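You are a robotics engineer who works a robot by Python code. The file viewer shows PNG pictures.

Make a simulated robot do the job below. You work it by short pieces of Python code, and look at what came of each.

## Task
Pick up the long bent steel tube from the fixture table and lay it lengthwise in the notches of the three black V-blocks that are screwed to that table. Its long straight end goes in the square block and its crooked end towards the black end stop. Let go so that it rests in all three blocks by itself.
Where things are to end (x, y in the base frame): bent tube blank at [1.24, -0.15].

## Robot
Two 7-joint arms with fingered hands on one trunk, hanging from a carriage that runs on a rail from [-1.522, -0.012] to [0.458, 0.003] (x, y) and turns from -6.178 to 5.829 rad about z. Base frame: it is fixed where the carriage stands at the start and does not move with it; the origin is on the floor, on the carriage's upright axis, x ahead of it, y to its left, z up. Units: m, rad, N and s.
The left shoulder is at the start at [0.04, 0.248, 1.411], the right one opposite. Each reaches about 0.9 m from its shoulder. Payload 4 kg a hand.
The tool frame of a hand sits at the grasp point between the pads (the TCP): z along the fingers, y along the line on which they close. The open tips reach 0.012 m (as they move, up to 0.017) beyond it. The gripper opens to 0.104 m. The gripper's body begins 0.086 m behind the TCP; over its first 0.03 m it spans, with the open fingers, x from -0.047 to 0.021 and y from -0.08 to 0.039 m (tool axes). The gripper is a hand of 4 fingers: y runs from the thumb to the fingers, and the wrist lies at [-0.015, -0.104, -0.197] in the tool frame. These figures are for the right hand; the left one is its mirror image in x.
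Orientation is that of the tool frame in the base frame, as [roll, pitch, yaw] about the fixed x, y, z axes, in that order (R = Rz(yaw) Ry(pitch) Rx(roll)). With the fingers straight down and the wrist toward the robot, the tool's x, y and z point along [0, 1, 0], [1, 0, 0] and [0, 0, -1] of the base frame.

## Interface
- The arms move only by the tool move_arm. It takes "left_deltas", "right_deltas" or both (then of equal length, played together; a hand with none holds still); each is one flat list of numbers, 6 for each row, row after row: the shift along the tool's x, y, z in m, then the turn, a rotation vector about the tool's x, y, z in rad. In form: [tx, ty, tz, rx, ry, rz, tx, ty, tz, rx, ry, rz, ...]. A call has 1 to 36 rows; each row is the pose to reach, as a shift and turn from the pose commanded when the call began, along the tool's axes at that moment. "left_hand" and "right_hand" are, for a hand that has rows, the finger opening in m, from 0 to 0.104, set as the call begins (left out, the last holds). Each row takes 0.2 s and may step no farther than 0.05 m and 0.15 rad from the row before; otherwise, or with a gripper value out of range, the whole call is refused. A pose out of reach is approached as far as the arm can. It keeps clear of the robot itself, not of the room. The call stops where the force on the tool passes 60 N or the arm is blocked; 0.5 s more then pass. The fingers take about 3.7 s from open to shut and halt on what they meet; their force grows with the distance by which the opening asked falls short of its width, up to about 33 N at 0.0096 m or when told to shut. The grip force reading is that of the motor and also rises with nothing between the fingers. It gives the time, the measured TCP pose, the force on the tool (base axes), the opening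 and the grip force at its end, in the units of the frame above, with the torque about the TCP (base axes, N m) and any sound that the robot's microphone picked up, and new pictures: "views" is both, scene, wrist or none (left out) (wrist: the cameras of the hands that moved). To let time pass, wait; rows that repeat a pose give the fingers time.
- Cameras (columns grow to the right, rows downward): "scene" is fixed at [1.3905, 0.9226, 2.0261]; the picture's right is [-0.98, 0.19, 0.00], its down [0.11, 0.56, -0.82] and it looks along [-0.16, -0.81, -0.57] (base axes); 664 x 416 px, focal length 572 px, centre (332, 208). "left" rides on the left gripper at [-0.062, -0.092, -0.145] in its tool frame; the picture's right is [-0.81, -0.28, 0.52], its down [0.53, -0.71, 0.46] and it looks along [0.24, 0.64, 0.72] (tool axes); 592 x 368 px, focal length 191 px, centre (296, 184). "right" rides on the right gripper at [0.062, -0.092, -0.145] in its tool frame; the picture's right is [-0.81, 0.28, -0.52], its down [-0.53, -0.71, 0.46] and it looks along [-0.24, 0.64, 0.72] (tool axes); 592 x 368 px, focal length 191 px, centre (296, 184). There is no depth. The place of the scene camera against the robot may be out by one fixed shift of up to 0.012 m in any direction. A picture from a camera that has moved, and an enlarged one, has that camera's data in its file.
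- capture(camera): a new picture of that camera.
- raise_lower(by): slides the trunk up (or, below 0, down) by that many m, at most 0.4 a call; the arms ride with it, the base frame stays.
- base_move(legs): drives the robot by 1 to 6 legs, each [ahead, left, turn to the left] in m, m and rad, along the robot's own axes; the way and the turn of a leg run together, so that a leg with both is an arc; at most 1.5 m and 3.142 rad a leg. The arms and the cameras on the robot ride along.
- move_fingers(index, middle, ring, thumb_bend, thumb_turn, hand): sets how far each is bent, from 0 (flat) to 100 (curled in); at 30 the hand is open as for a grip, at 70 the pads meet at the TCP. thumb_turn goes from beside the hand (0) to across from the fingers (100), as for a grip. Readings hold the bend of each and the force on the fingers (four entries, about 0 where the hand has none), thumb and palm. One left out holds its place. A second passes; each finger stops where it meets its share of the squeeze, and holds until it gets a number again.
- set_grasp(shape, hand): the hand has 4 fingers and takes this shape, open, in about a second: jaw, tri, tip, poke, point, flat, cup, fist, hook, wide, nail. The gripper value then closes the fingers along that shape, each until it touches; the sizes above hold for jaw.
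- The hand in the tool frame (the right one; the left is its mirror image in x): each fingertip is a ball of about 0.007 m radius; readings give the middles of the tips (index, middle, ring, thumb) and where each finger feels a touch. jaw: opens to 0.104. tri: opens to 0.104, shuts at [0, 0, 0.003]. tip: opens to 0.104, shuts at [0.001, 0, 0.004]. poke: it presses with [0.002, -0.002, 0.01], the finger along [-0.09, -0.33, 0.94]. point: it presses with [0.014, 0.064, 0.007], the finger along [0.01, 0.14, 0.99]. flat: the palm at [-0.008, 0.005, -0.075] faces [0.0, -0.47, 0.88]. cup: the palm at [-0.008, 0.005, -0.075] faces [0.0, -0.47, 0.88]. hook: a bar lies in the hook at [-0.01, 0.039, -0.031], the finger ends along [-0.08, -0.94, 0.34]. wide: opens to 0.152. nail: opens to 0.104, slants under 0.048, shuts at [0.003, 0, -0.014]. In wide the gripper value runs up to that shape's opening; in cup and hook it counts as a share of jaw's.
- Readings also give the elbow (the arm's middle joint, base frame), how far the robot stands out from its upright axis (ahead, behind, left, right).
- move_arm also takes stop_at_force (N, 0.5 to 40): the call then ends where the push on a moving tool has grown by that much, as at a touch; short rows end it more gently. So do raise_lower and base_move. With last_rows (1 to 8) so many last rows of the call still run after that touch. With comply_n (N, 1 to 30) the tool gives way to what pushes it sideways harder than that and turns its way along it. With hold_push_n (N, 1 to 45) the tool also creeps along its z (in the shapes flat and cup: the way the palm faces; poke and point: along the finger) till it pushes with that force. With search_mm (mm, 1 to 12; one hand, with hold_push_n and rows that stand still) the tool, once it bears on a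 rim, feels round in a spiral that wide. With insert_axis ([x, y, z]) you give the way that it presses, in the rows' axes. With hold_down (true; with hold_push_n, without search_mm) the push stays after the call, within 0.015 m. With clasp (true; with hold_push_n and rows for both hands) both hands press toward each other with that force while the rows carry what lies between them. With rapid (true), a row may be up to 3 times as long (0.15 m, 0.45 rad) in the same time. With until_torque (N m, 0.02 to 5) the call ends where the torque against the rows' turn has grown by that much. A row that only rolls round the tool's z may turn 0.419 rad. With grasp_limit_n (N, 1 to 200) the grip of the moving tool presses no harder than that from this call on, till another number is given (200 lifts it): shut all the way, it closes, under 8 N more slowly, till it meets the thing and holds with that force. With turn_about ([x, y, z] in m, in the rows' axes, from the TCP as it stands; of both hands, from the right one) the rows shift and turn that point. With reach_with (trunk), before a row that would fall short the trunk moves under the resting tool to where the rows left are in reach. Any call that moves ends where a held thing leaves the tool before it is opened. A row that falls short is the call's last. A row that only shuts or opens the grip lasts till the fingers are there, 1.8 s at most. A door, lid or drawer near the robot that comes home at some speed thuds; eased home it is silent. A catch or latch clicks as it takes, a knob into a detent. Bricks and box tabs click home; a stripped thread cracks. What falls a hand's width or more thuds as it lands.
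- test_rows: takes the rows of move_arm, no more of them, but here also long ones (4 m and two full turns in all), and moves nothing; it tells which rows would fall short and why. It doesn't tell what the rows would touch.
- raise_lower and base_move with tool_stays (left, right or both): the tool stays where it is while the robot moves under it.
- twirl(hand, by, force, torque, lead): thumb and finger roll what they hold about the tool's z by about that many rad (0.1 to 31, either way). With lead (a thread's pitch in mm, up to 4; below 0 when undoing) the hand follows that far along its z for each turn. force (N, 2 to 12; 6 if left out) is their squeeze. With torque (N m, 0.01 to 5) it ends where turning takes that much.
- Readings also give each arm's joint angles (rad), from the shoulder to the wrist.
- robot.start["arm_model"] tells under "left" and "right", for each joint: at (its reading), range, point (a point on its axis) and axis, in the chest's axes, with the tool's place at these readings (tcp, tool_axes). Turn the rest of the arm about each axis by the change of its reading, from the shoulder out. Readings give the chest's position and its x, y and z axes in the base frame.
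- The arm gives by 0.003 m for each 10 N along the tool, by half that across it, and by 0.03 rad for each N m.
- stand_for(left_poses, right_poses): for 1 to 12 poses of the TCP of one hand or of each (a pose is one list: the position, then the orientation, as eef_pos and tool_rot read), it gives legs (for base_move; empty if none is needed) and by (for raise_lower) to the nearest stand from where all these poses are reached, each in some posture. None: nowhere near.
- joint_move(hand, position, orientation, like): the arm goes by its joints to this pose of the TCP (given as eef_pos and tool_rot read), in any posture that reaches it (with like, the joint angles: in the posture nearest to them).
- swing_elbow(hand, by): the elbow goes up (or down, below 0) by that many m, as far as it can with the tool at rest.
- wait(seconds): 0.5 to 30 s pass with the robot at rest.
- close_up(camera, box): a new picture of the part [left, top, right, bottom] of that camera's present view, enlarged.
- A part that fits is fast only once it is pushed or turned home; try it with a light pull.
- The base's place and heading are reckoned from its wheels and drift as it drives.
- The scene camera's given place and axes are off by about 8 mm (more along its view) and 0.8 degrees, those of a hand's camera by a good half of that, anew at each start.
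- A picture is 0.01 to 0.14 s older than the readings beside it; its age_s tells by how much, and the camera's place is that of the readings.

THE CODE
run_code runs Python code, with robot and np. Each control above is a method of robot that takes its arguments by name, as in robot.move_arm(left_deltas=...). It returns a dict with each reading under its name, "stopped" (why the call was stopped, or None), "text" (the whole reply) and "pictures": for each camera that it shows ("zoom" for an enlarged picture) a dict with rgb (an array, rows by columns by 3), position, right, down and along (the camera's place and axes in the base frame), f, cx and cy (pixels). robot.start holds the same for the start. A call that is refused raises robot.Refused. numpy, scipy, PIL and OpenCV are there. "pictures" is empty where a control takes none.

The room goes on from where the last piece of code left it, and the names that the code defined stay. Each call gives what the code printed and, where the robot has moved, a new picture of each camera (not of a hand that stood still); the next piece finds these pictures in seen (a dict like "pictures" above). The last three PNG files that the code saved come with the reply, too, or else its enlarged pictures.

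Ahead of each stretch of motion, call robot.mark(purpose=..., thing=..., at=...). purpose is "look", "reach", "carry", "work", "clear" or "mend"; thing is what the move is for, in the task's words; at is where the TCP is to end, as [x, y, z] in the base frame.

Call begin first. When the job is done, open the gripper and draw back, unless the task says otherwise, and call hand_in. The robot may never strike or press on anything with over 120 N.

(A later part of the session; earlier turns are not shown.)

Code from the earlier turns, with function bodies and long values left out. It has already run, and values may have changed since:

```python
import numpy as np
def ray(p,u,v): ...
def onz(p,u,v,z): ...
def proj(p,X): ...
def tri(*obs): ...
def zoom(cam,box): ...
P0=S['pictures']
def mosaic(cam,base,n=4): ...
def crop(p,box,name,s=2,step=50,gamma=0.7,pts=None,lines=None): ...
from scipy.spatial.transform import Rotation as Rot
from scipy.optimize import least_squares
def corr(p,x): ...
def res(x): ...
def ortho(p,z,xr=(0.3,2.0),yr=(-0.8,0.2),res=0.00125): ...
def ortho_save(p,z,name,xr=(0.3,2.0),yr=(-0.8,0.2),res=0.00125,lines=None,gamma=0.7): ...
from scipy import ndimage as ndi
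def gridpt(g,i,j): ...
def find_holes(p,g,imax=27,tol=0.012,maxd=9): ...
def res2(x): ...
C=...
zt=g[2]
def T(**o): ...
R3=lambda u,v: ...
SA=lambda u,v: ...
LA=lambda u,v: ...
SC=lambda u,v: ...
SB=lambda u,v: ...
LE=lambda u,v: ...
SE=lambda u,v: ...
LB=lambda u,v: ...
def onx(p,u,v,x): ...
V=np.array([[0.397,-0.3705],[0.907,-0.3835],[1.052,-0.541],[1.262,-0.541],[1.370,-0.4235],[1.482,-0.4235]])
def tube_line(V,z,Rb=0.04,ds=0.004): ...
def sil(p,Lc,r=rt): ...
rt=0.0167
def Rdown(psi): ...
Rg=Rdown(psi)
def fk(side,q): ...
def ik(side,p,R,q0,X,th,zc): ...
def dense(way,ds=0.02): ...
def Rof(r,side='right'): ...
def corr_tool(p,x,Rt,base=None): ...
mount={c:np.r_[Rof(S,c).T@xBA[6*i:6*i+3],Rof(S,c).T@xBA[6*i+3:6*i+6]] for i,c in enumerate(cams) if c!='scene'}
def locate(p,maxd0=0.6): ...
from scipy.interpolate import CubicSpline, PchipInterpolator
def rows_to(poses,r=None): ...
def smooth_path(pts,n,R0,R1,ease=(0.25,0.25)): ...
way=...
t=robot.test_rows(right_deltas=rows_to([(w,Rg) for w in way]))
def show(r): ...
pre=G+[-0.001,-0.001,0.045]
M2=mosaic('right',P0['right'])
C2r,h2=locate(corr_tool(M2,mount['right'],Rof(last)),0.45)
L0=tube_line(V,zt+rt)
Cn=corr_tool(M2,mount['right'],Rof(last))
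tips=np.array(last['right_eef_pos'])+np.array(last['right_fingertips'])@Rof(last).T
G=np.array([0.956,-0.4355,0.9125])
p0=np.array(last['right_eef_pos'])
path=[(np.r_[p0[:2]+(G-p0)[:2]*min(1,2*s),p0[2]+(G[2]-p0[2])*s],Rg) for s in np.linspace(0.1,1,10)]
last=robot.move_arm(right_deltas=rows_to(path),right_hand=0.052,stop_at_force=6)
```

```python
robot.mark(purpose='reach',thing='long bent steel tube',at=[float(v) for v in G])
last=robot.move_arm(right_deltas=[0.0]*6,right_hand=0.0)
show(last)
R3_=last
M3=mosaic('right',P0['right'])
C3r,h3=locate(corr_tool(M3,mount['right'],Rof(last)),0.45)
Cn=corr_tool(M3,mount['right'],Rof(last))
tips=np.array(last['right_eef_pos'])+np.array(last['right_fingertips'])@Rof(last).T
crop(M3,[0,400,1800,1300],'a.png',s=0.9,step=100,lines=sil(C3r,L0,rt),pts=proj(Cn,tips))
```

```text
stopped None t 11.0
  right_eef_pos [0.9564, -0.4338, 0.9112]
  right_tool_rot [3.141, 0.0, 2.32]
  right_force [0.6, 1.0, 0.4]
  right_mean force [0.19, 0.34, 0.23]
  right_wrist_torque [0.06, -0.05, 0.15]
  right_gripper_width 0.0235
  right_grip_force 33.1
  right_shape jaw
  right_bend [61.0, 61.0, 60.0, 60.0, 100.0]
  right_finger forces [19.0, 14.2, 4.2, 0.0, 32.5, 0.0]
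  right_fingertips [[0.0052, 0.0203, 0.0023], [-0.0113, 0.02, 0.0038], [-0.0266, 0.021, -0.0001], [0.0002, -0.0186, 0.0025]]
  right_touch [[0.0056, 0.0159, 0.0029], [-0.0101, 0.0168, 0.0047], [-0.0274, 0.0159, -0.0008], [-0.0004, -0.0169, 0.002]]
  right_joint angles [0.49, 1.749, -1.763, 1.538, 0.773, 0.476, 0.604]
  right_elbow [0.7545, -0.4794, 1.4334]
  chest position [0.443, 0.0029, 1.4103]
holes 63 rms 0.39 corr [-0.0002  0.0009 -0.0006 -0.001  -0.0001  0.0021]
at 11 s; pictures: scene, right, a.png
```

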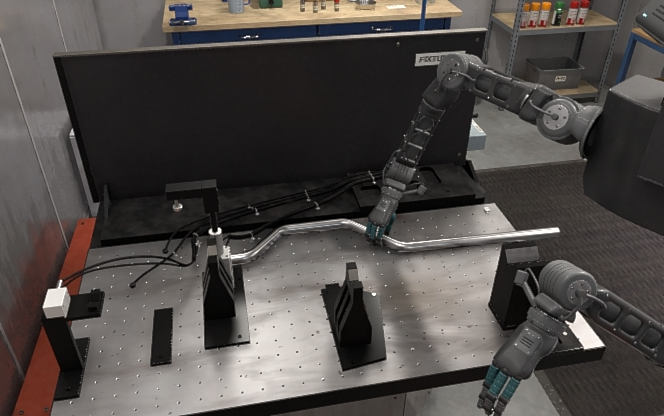

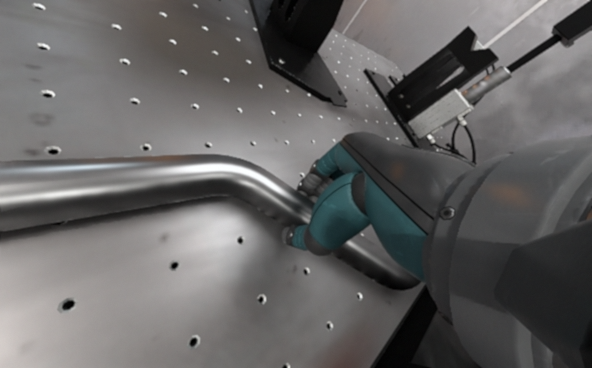

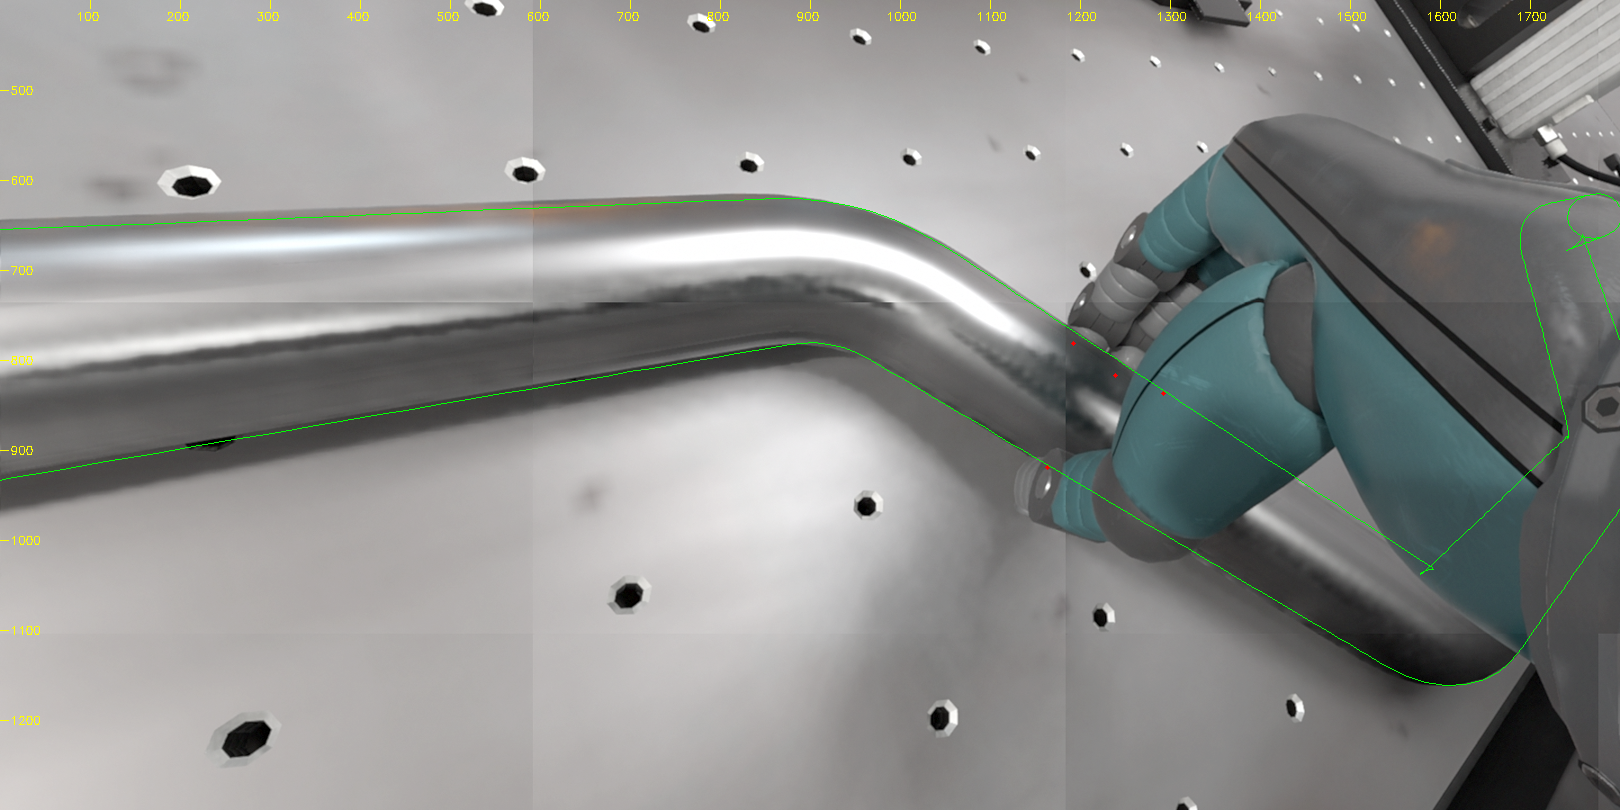

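```python
def rel_rows(ds,r=None,rots=None):
    r=r or last;R0=Rof(r);out=[]
    for i,d in enumerate(ds):
        out+=list(R0.T@np.array(d,float))+(list(R0.T@np.array(rots[i],float)) if rots is not None else [0,0,0])
    return [float(v) for v in out]
Gf=G+[0.3,0.302,0.191]
robot.mark(purpose='carry',thing='long bent steel tube',at=[float(v) for v in Gf])
last=robot.move_arm(right_deltas=rel_rows([[0,0,0.003],[0,0,0.007],[-0.001,0,0.011],[-0.003,0,0.014]]))
show(last)
M4=mosaic('right',P0['right']);M4s=mosaic('scene',P0['scene'])
C4r,h4=locate(corr_tool(M4,mount['right'],Rof(last)),0.45)
d=np.array(last['right_eef_pos'])-R3_['right_eef_pos'];print(d)
crop(M4,[0,400,1900,1300],'a.png',s=0.9,step=100,lines=sil(C4r,L0+d,rt))
crop(M4s,[800,750,2300,1150],'b.png',s=1.2,lines=sil(C['scene'],L0+d,rt))
```

```text
stopped None t 12.9
  right_eef_pos [0.9526, -0.4359, 0.9265]
  right_tool_rot [-3.14, -0.003, 2.318]
  right_force [0.2, 0.0, -13.5]
  right_wrist_torque [0.09, 0.02, 0.12]
  right_gripper_width 0.0225
  right_grip_force 33.6
  right_shape jaw
  right_bend [61.0, 60.0, 60.0, 60.0, 100.0]
  right_finger forces [15.8, 9.5, 3.8, 0.1, 29.1, 0.0]
  right_fingertips [[0.0052, 0.0203, 0.0023], [-0.0112, 0.0194, 0.004], [-0.0266, 0.021, -0.0001], [0.0005, -0.0201, 0.0037]]
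  right_touch [[0.0057, 0.016, 0.002], [-0.0115, 0.0143, 0.0017], [-0.027, 0.0161, -0.0009], [0.0007, -0.0146, 0.0007]]
  right_joint angles [0.476, 1.792, -1.74, 1.576, 0.742, 0.473, 0.637]
  right_elbow [0.7483, -0.481, 1.4463]
  chest position [0.4419, 0.003, 1.4108]
holes 70 rms 0.67 corr [-0.      0.0004 -0.0011  0.0013  0.0011  0.0011]
[-0.0038 -0.0021  0.0153]
at 13 s; pictures: scene, right, a.png, b.png
```

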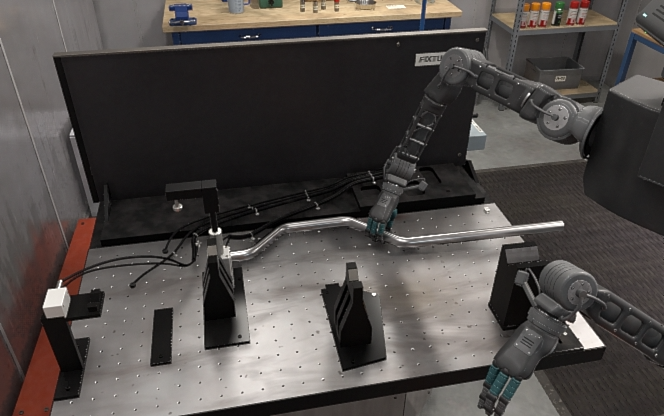

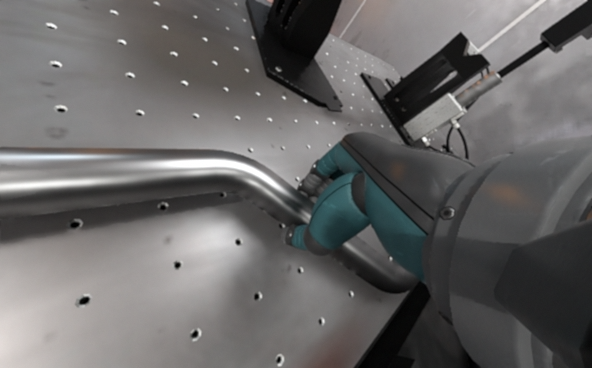

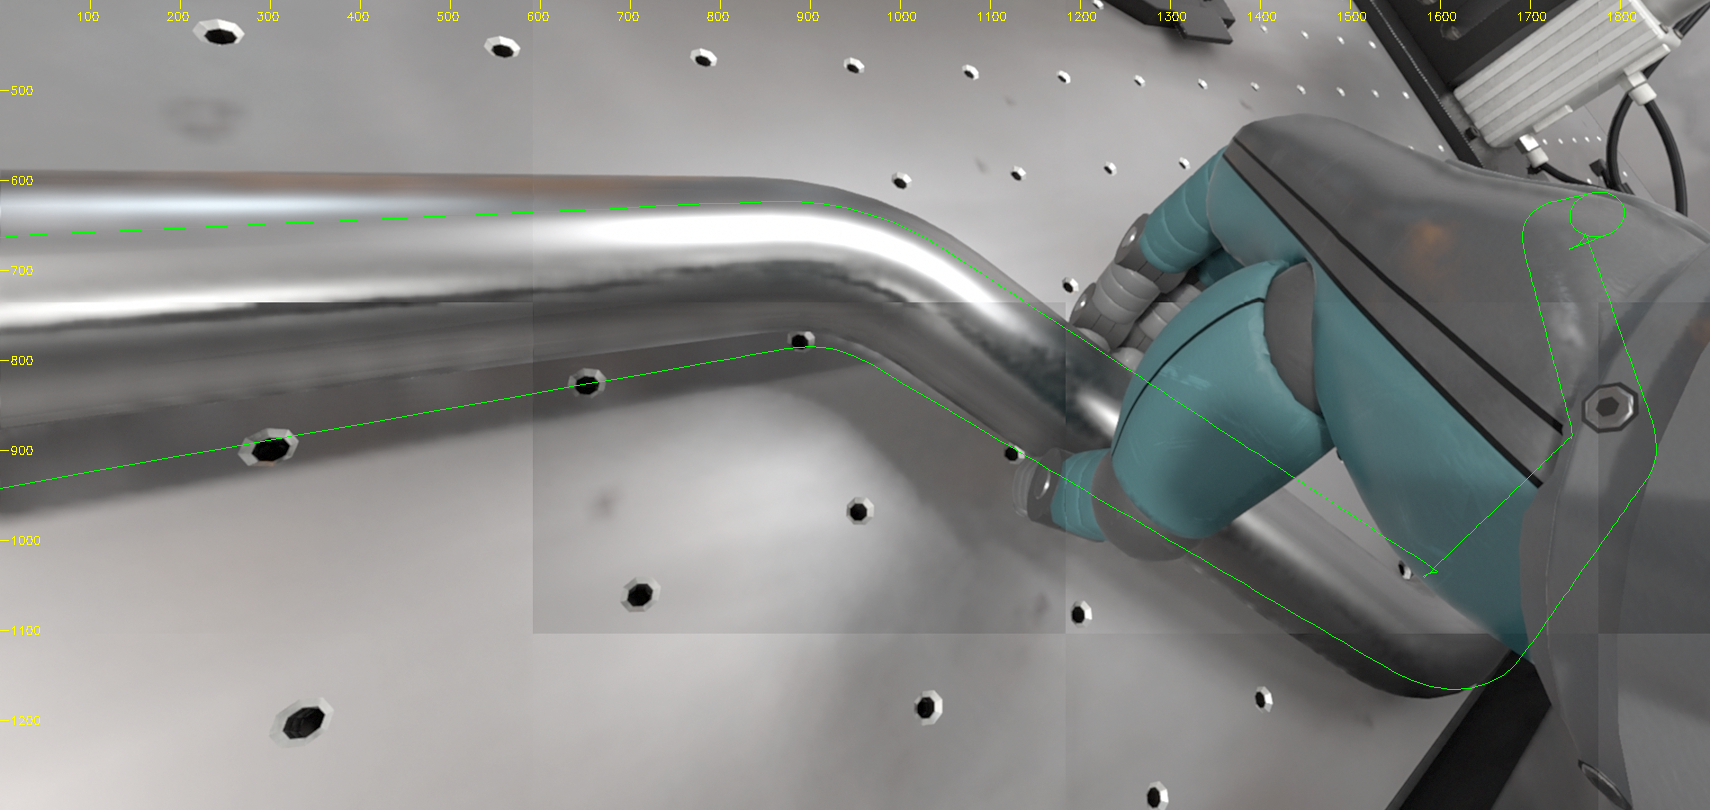

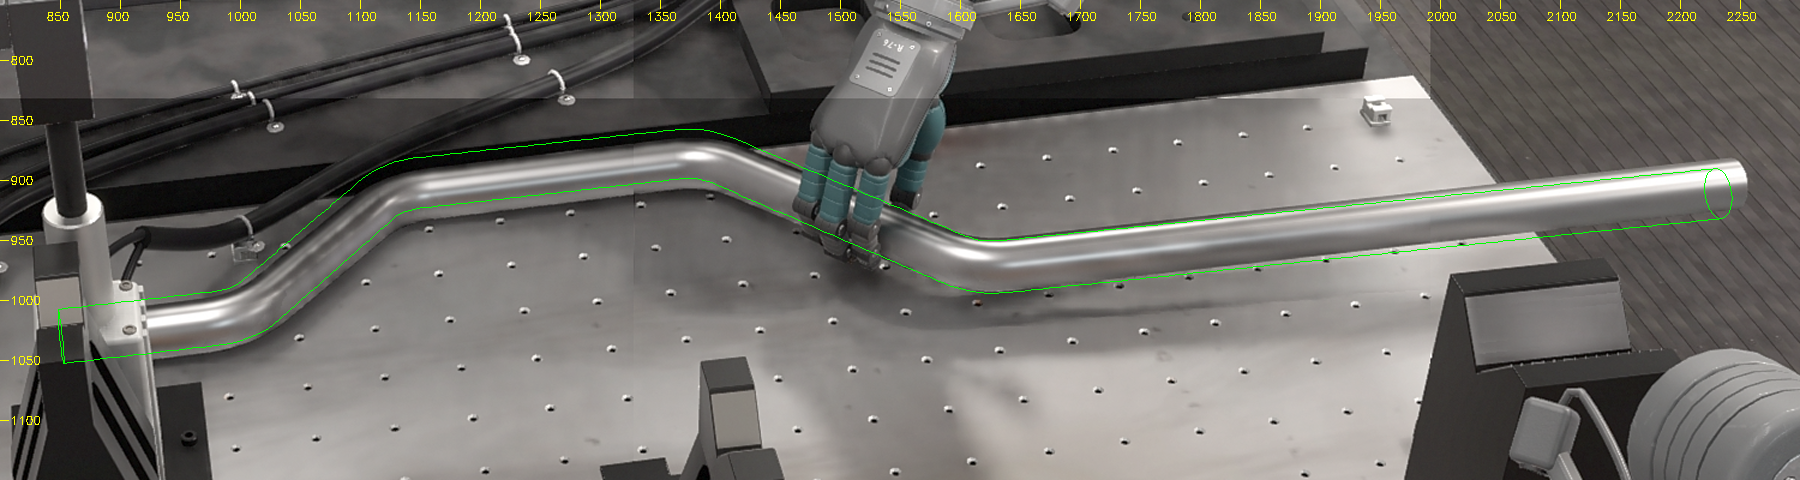

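```python
COM0=L0.mean(0)
def posed(x,L=None):
    L=L0 if L is None else L
    return Rot.from_rotvec(x[3:6]).apply(L-COM0)+COM0+x[:3]
def raydist(p,uv,Lc):
    uv=np.asarray(uv,float)
    D=p['along']+np.outer((uv[:,0]-p['cx'])/p['f'],p['right'])+np.outer((uv[:,1]-p['cy'])/p['f'],p['down']);D/=np.linalg.norm(D,axis=1)[:,None]
    Q=Lc-p['position']
    Pp=Q[None]-(D@Q.T)[...,None]*D[:,None]
    a=Pp[:,:-1];e=Pp[:,1:]-a
    t=np.clip(-(a*e).sum(-1)/(e*e).sum(-1),0,1)
    return np.linalg.norm(a+t[...,None]*e,axis=-1).min(1)
def fit_pose(obs,x0,extra=None):
    def f(x):
        Lc=posed(x);r=[(raydist(p,uv,Lc)-rt)/0.0005 for p,uv in obs]+[(x-x0)/0.05]
        if extra: r.append(extra(x))
        return np.concatenate(r)
    s=least_squares(f,x0,loss='soft_l1',x_scale=0.01);return s.x,s
def report(x):
    K=posed(x,np.c_[V,np.full(len(V),zt+rt)]);print('pose',x.round(4));print(K.round(4))
ur=np.array([(0,170),(400,173),(760,177),(950,232),(1060,310),(0,431),(400,378),(760,331),(900,365),(1300,645),(1430,697)])/0.9+[0,400]
us=np.array([(1720,159),(1300,206),(1000,238),(780,163),(680,141),(450,169),(330,240),(180,304),(1720,211),(1300,259),(1000,292),(680,190),(450,218),(180,357)])/1.2+[800,750]
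x4,s=fit_pose([(C4r,ur),(C['scene'],us)],np.r_[d,0,0,0]);report(x4);print(s.fun.round(1))
crop(M4,[0,400,1900,1300],'a.png',s=0.9,step=100,lines=sil(C4r,posed(x4),rt))
crop(M4s,[800,750,2300,1150],'b.png',s=1.2,lines=sil(C['scene'],posed(x4),rt))
c=robot.capture(camera='right');print(c['text'])
```

```text
pose [-0.0043 -0.0003  0.0139  0.0568  0.0302 -0.0261]
[[ 0.3949 -0.3568  0.9498]
 [ 0.9042 -0.3827  0.9333]
 [ 1.0448 -0.5435  0.9199]
 [ 1.2547 -0.5488  0.9134]
 [ 1.3657 -0.4343  0.9167]
 [ 1.4777 -0.4371  0.9132]]
[ -0.5   0.    0.3   2.3   4.    1.4   0.7  -0.1  -1.7   4.1   0.1   0.5
  -0.4   1.    1.8  -0.2  -1.1 -19.3  -0.5   0.3   1.4   0.7  -0.5  -0.5
  -0.6  -0.    0.   -0.    1.1   0.6  -0.5]
taken
at 13 s; pictures: a.png, b.png
```

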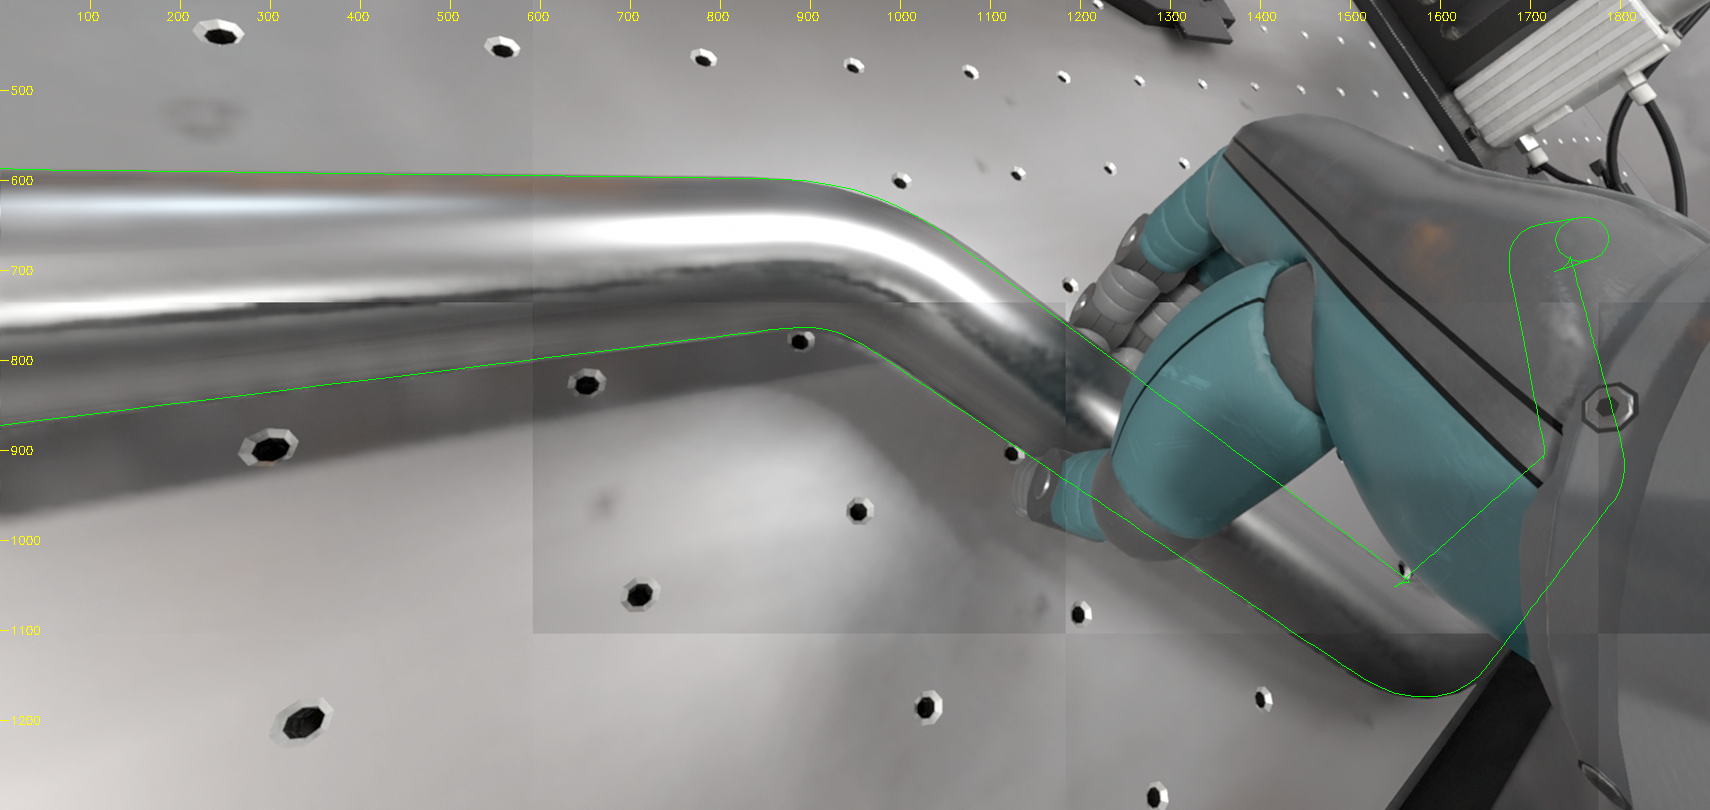

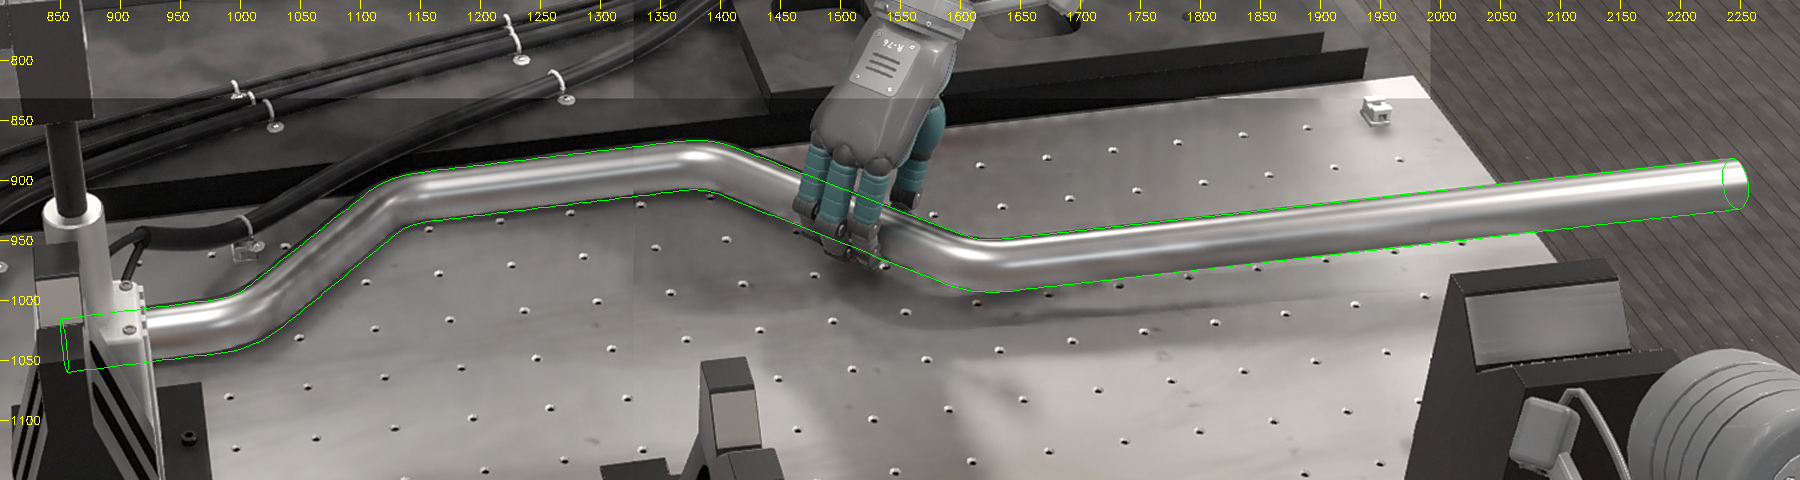

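```python
def sample(n=5):
    global last
    Fs=[];Ts=[];ff=[]
    for i in range(n):
        last=robot.wait(seconds=0.5)
        Fs.append(last.get('right_mean force',last['right_force']));Ts.append(last['right_wrist_torque']);ff.append(last['right_finger forces'])
    print(np.array(Fs),np.array(Ts),np.array(ff),sep='\n');print('mean',np.mean(Fs,0).round(2),np.mean(Ts,0).round(3))
sample(5);show(last)
M5=mosaic('right',P0['right'])
crop(M5,[0,400,1900,1300],'a.png',s=0.9,step=100,lines=sil(C4r,posed(x4),rt))
```

```text
[[ 1.500e-01  1.100e-01 -1.299e+01]
 [ 7.000e-02  5.300e-01 -1.285e+01]
 [ 1.000e-02  3.200e-01 -1.298e+01]
 [-5.100e-01  4.100e-01 -1.287e+01]
 [-1.800e-01  3.400e-01 -1.260e+01]]
[[ 0.08  0.06  0.08]
 [ 0.05  0.02  0.11]
 [ 0.   -0.01  0.08]
 [ 0.07 -0.01  0.1 ]
 [ 0.05  0.03  0.06]]
[[16.2 10.1  3.5  0.  29.1  0.1]
 [16.4  9.9  3.4  0.  29.1  0. ]
 [16.5  9.7  3.7  0.  29.8  0. ]
 [16.3  9.6  4.4  0.  30.   0. ]
 [16.   9.5  4.4  0.  29.7  0.1]]
mean [ -0.09   0.34 -12.86] [0.05  0.018 0.086]
stopped None t 15.5
  right_eef_pos [0.9526, -0.4358, 0.9264]
  right_tool_rot [-3.142, -0.003, 2.316]
  right_force [-0.5, 0.4, -13.0]
  right_mean force [-0.18, 0.34, -12.6]
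  right_wrist_torque [0.05, 0.03, 0.06]
  right_gripper_width 0.0225
  right_grip_force 33.0
  right_shape jaw
  right_bend [61.0, 61.0, 60.0, 60.0, 100.0]
  right_finger forces [16.0, 9.5, 4.4, 0.0, 29.7, 0.1]
  right_fingertips [[0.0043, 0.0188, 0.0028], [-0.0112, 0.0194, 0.004], [-0.0281, 0.0198, -0.0003], [-0.0002, -0.0195, 0.0026]]
  right_touch [[0.0041, 0.0162, 0.0017], [-0.0114, 0.0143, 0.0016], [-0.0288, 0.0149, -0.0002], [0.0, -0.0167, 0.001]]
  right_joint angles [0.478, 1.792, -1.74, 1.576, 0.744, 0.471, 0.635]
  right_elbow [0.7483, -0.481, 1.4463]
  chest position [0.4419, 0.0031, 1.4108]
at 15 s; pictures: scene, a.png
```

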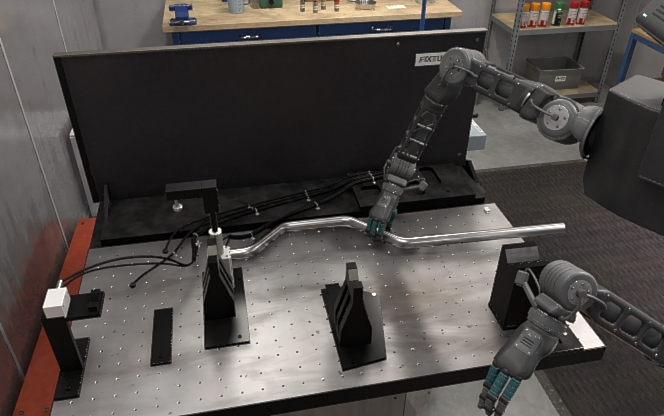

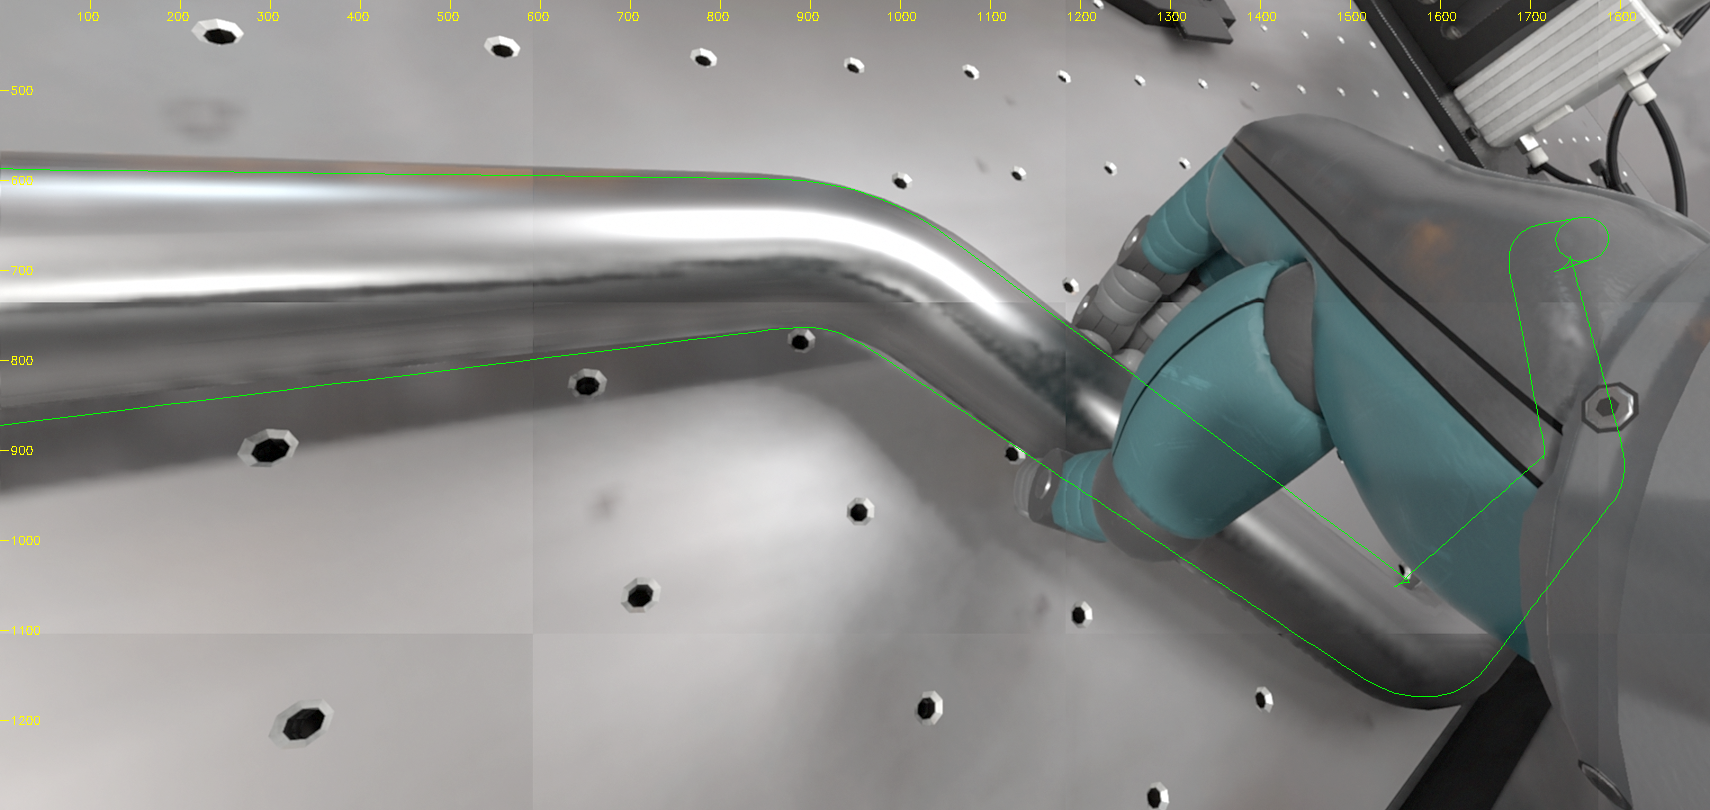

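```python
def edges(p,Lc,sel,w,thr=6,step=3,sm=1.2):
    gray=ndi.gaussian_filter((p['rgb'].astype(np.float32).mean(-1)/255)**0.7*255,sm)
    t=np.gradient(Lc,axis=0);t/=np.linalg.norm(t,axis=1)[:,None]
    n=np.cross(t,Lc-p['position']);n/=np.linalg.norm(n,axis=1)[:,None]
    out=[];Hh,Ww=gray.shape
    for i in range(2,len(Lc)-2,step):
        if (Lc[i]-p['position'])@p['along']<0.04: continue
        for sg in (1,-1):
            e=Lc[i]+sg*rt*n[i];u=proj(p,e);tg=proj(p,e+1e-3*t[i])-u;tg/=np.linalg.norm(tg);nn=np.array([-tg[1],tg[0]])
            if not(w<u[0]<Ww-w and w<u[1]<Hh-w) or not sel(u): continue
            s=np.arange(-w,w+0.01,0.5);q=u+s[:,None]*nn-0.5
            pr=np.mean([ndi.map_coordinates(gray,[(q+k*tg)[:,1],(q+k*tg)[:,0]],order=1) for k in range(-4,5,2)],0)
            gr=np.abs(np.gradient(pr,0.5));k=np.argmax(gr)
            if gr[k]*3>thr and 0<k<len(s)-1: out.append(q[k]+0.5)
    return np.array(out)
M5s=mosaic('scene',P0['scene'])
def withimg(cam,M): q=dict(cam);q['rgb']=M['rgb'];return q
C5r,_=locate(corr_tool(M5,mount['right'],Rof(last)),0.45)
ur=np.array([(0,151),(400,163),(760,173),(950,228),(0,408),(400,365),(760,327),(1300,655),(1440,709)])/0.9+[0,400]
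selS=lambda u: (u[0]>945) and not(1455<u[0]<1575)
selR=lambda u: u[0]<1120 or (u[1]>1040 and 1370<u[0]<1660)
x5=x4.copy()
us=edges(withimg(C['scene'],M5s),posed(x5),selS,7)
x5,s=fit_pose([(C5r,np.repeat(ur,4,0)),(C['scene'],us)],x5)
def refine(x,views,ws=(5,3,3)):
    for w in ws:
        obs=[(p,edges(p,posed(x),sel,w)) for p,sel in views]
        obs=[o for o in obs if len(o[1])]
        x,s=fit_pose(obs,x)
    print('n',[len(o[1]) for o in obs],'median',np.median(np.abs(s.fun)).round(2))
    return x,obs
x5,obs=refine(x5,[(C5r,selR),(withimg(C['scene'],M5s),selS)]);report(x5)
x4b,_=refine(x4,[(C4r,selR),(withimg(C['scene'],M4s),selS)]);report(x4b)
crop(M5,[0,400,1900,1300],'a.png',s=0.9,step=100,lines=sil(C5r,posed(x5),rt),pts=obs[0][1])
crop(M5s,[800,750,2300,1150],'b.png',s=1.2,lines=sil(C['scene'],posed(x5),rt),pts=obs[1][1])
```

```text
holes 68 rms 0.46 corr [-0.      0.0004 -0.0012  0.0017  0.0011  0.0011]
n [20, 116] median 0.92
pose [-0.0057 -0.0007  0.0134  0.0325  0.0389 -0.0512]
[[ 0.3959 -0.3431  0.9526]
 [ 0.9042 -0.3818  0.9319]
 [ 1.0408 -0.5464  0.9212]
 [ 1.2503 -0.557   0.9129]
 [ 1.3642 -0.4452  0.9123]
 [ 1.476  -0.4508  0.9078]]
n [22, 108] median 0.68
pose [-0.0019 -0.0024  0.0131  0.0417  0.0422 -0.0392]
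[[ 0.3987 -0.3515  0.9547]
 [ 0.9073 -0.3841  0.9322]
 [ 1.0458 -0.5469  0.9195]
 [ 1.2554 -0.5549  0.9105]
 [ 1.368  -0.4417  0.9107]
 [ 1.4798 -0.446   0.9058]]
at 15 s; pictures: a.png, b.png
```

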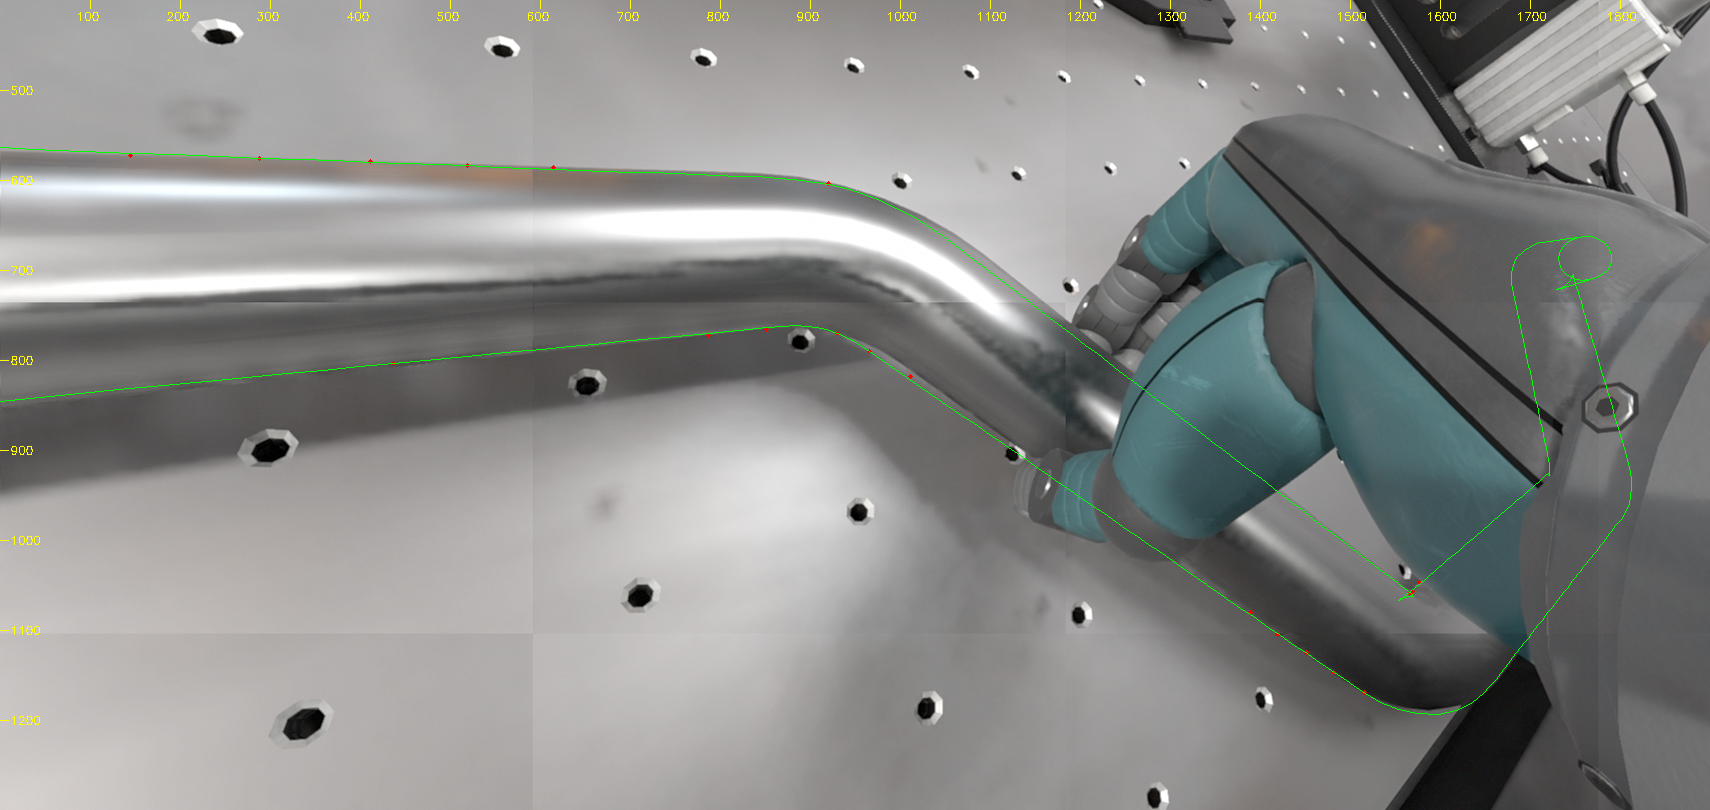

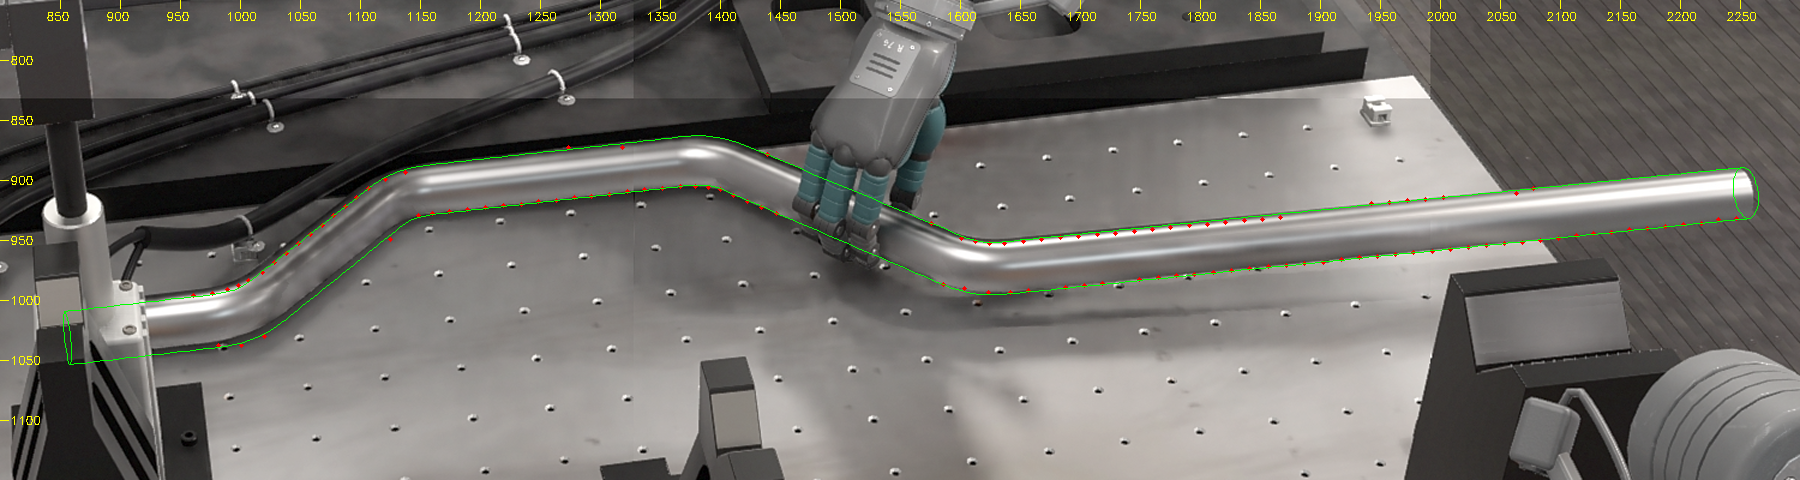

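```python
robot.mark(purpose='carry',thing='long bent steel tube',at=[float(v) for v in Gf])
n=9;u=np.arange(1,n+1)/n;s=u*u*(3-2*u)
rot=np.array([-0.05,-0.14,0.07])
ds=[[-0.088*k,0.012*k*k,0.002*k] for k in s]
last=robot.move_arm(right_deltas=rel_rows(ds,rots=[rot*k for k in s]))
show(last)
def look():
    Mr=mosaic('right',P0['right']);Ms=mosaic('scene',P0['scene'])
    Cr,_=locate(corr_tool(Mr,mount['right'],Rof(last)),0.55)
    return Cr,withimg(C['scene'],Ms)
C6r,C6s=look();R6=last
d=np.array(last['right_eef_pos'])-R3_['right_eef_pos'];print(d)
crop(C6r,[0,400,1900,1400],'a.png',s=0.9,step=100,lines=sil(C6r,L0+d,rt))
crop(C6s,[850,750,2450,1150],'b.png',s=1.2,lines=sil(C6s,L0+d,rt))
```

```text
stopped None t 17.7
  right_eef_pos [0.8651, -0.4246, 0.9271]
  right_tool_rot [3.074, 0.132, 2.381]
  right_force [-0.1, -1.5, -12.7]
  right_wrist_torque [0.03, 0.22, 0.05]
  right_gripper_width 0.0225
  right_grip_force 33.4
  right_shape jaw
  right_bend [61.0, 60.0, 60.0, 60.0, 100.0]
  right_finger forces [15.7, 10.3, 4.2, 0.0, 28.4, 0.0]
  right_fingertips [[0.0025, 0.0188, 0.003], [-0.0112, 0.0194, 0.004], [-0.0283, 0.02, 0.0009], [-0.0006, -0.0187, 0.0038]]
  right_touch [[0.0031, 0.0163, 0.0012], [-0.0109, 0.0147, 0.0032], [-0.0283, 0.0149, -0.0002], [-0.0008, -0.0152, 0.0011]]
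  right_joint angles [0.702, 1.906, -2.121, 1.826, 1.192, 0.559, -0.101]
  right_elbow [0.7083, -0.496, 1.4638]
  chest position [0.442, 0.003, 1.4108]
holes 51 rms 0.39 corr [-0.0016  0.0008 -0.0009 -0.0009  0.0011  0.001 ]
[-0.0913  0.0092  0.0159]
at 18 s; pictures: scene, right, a.png, b.png
```

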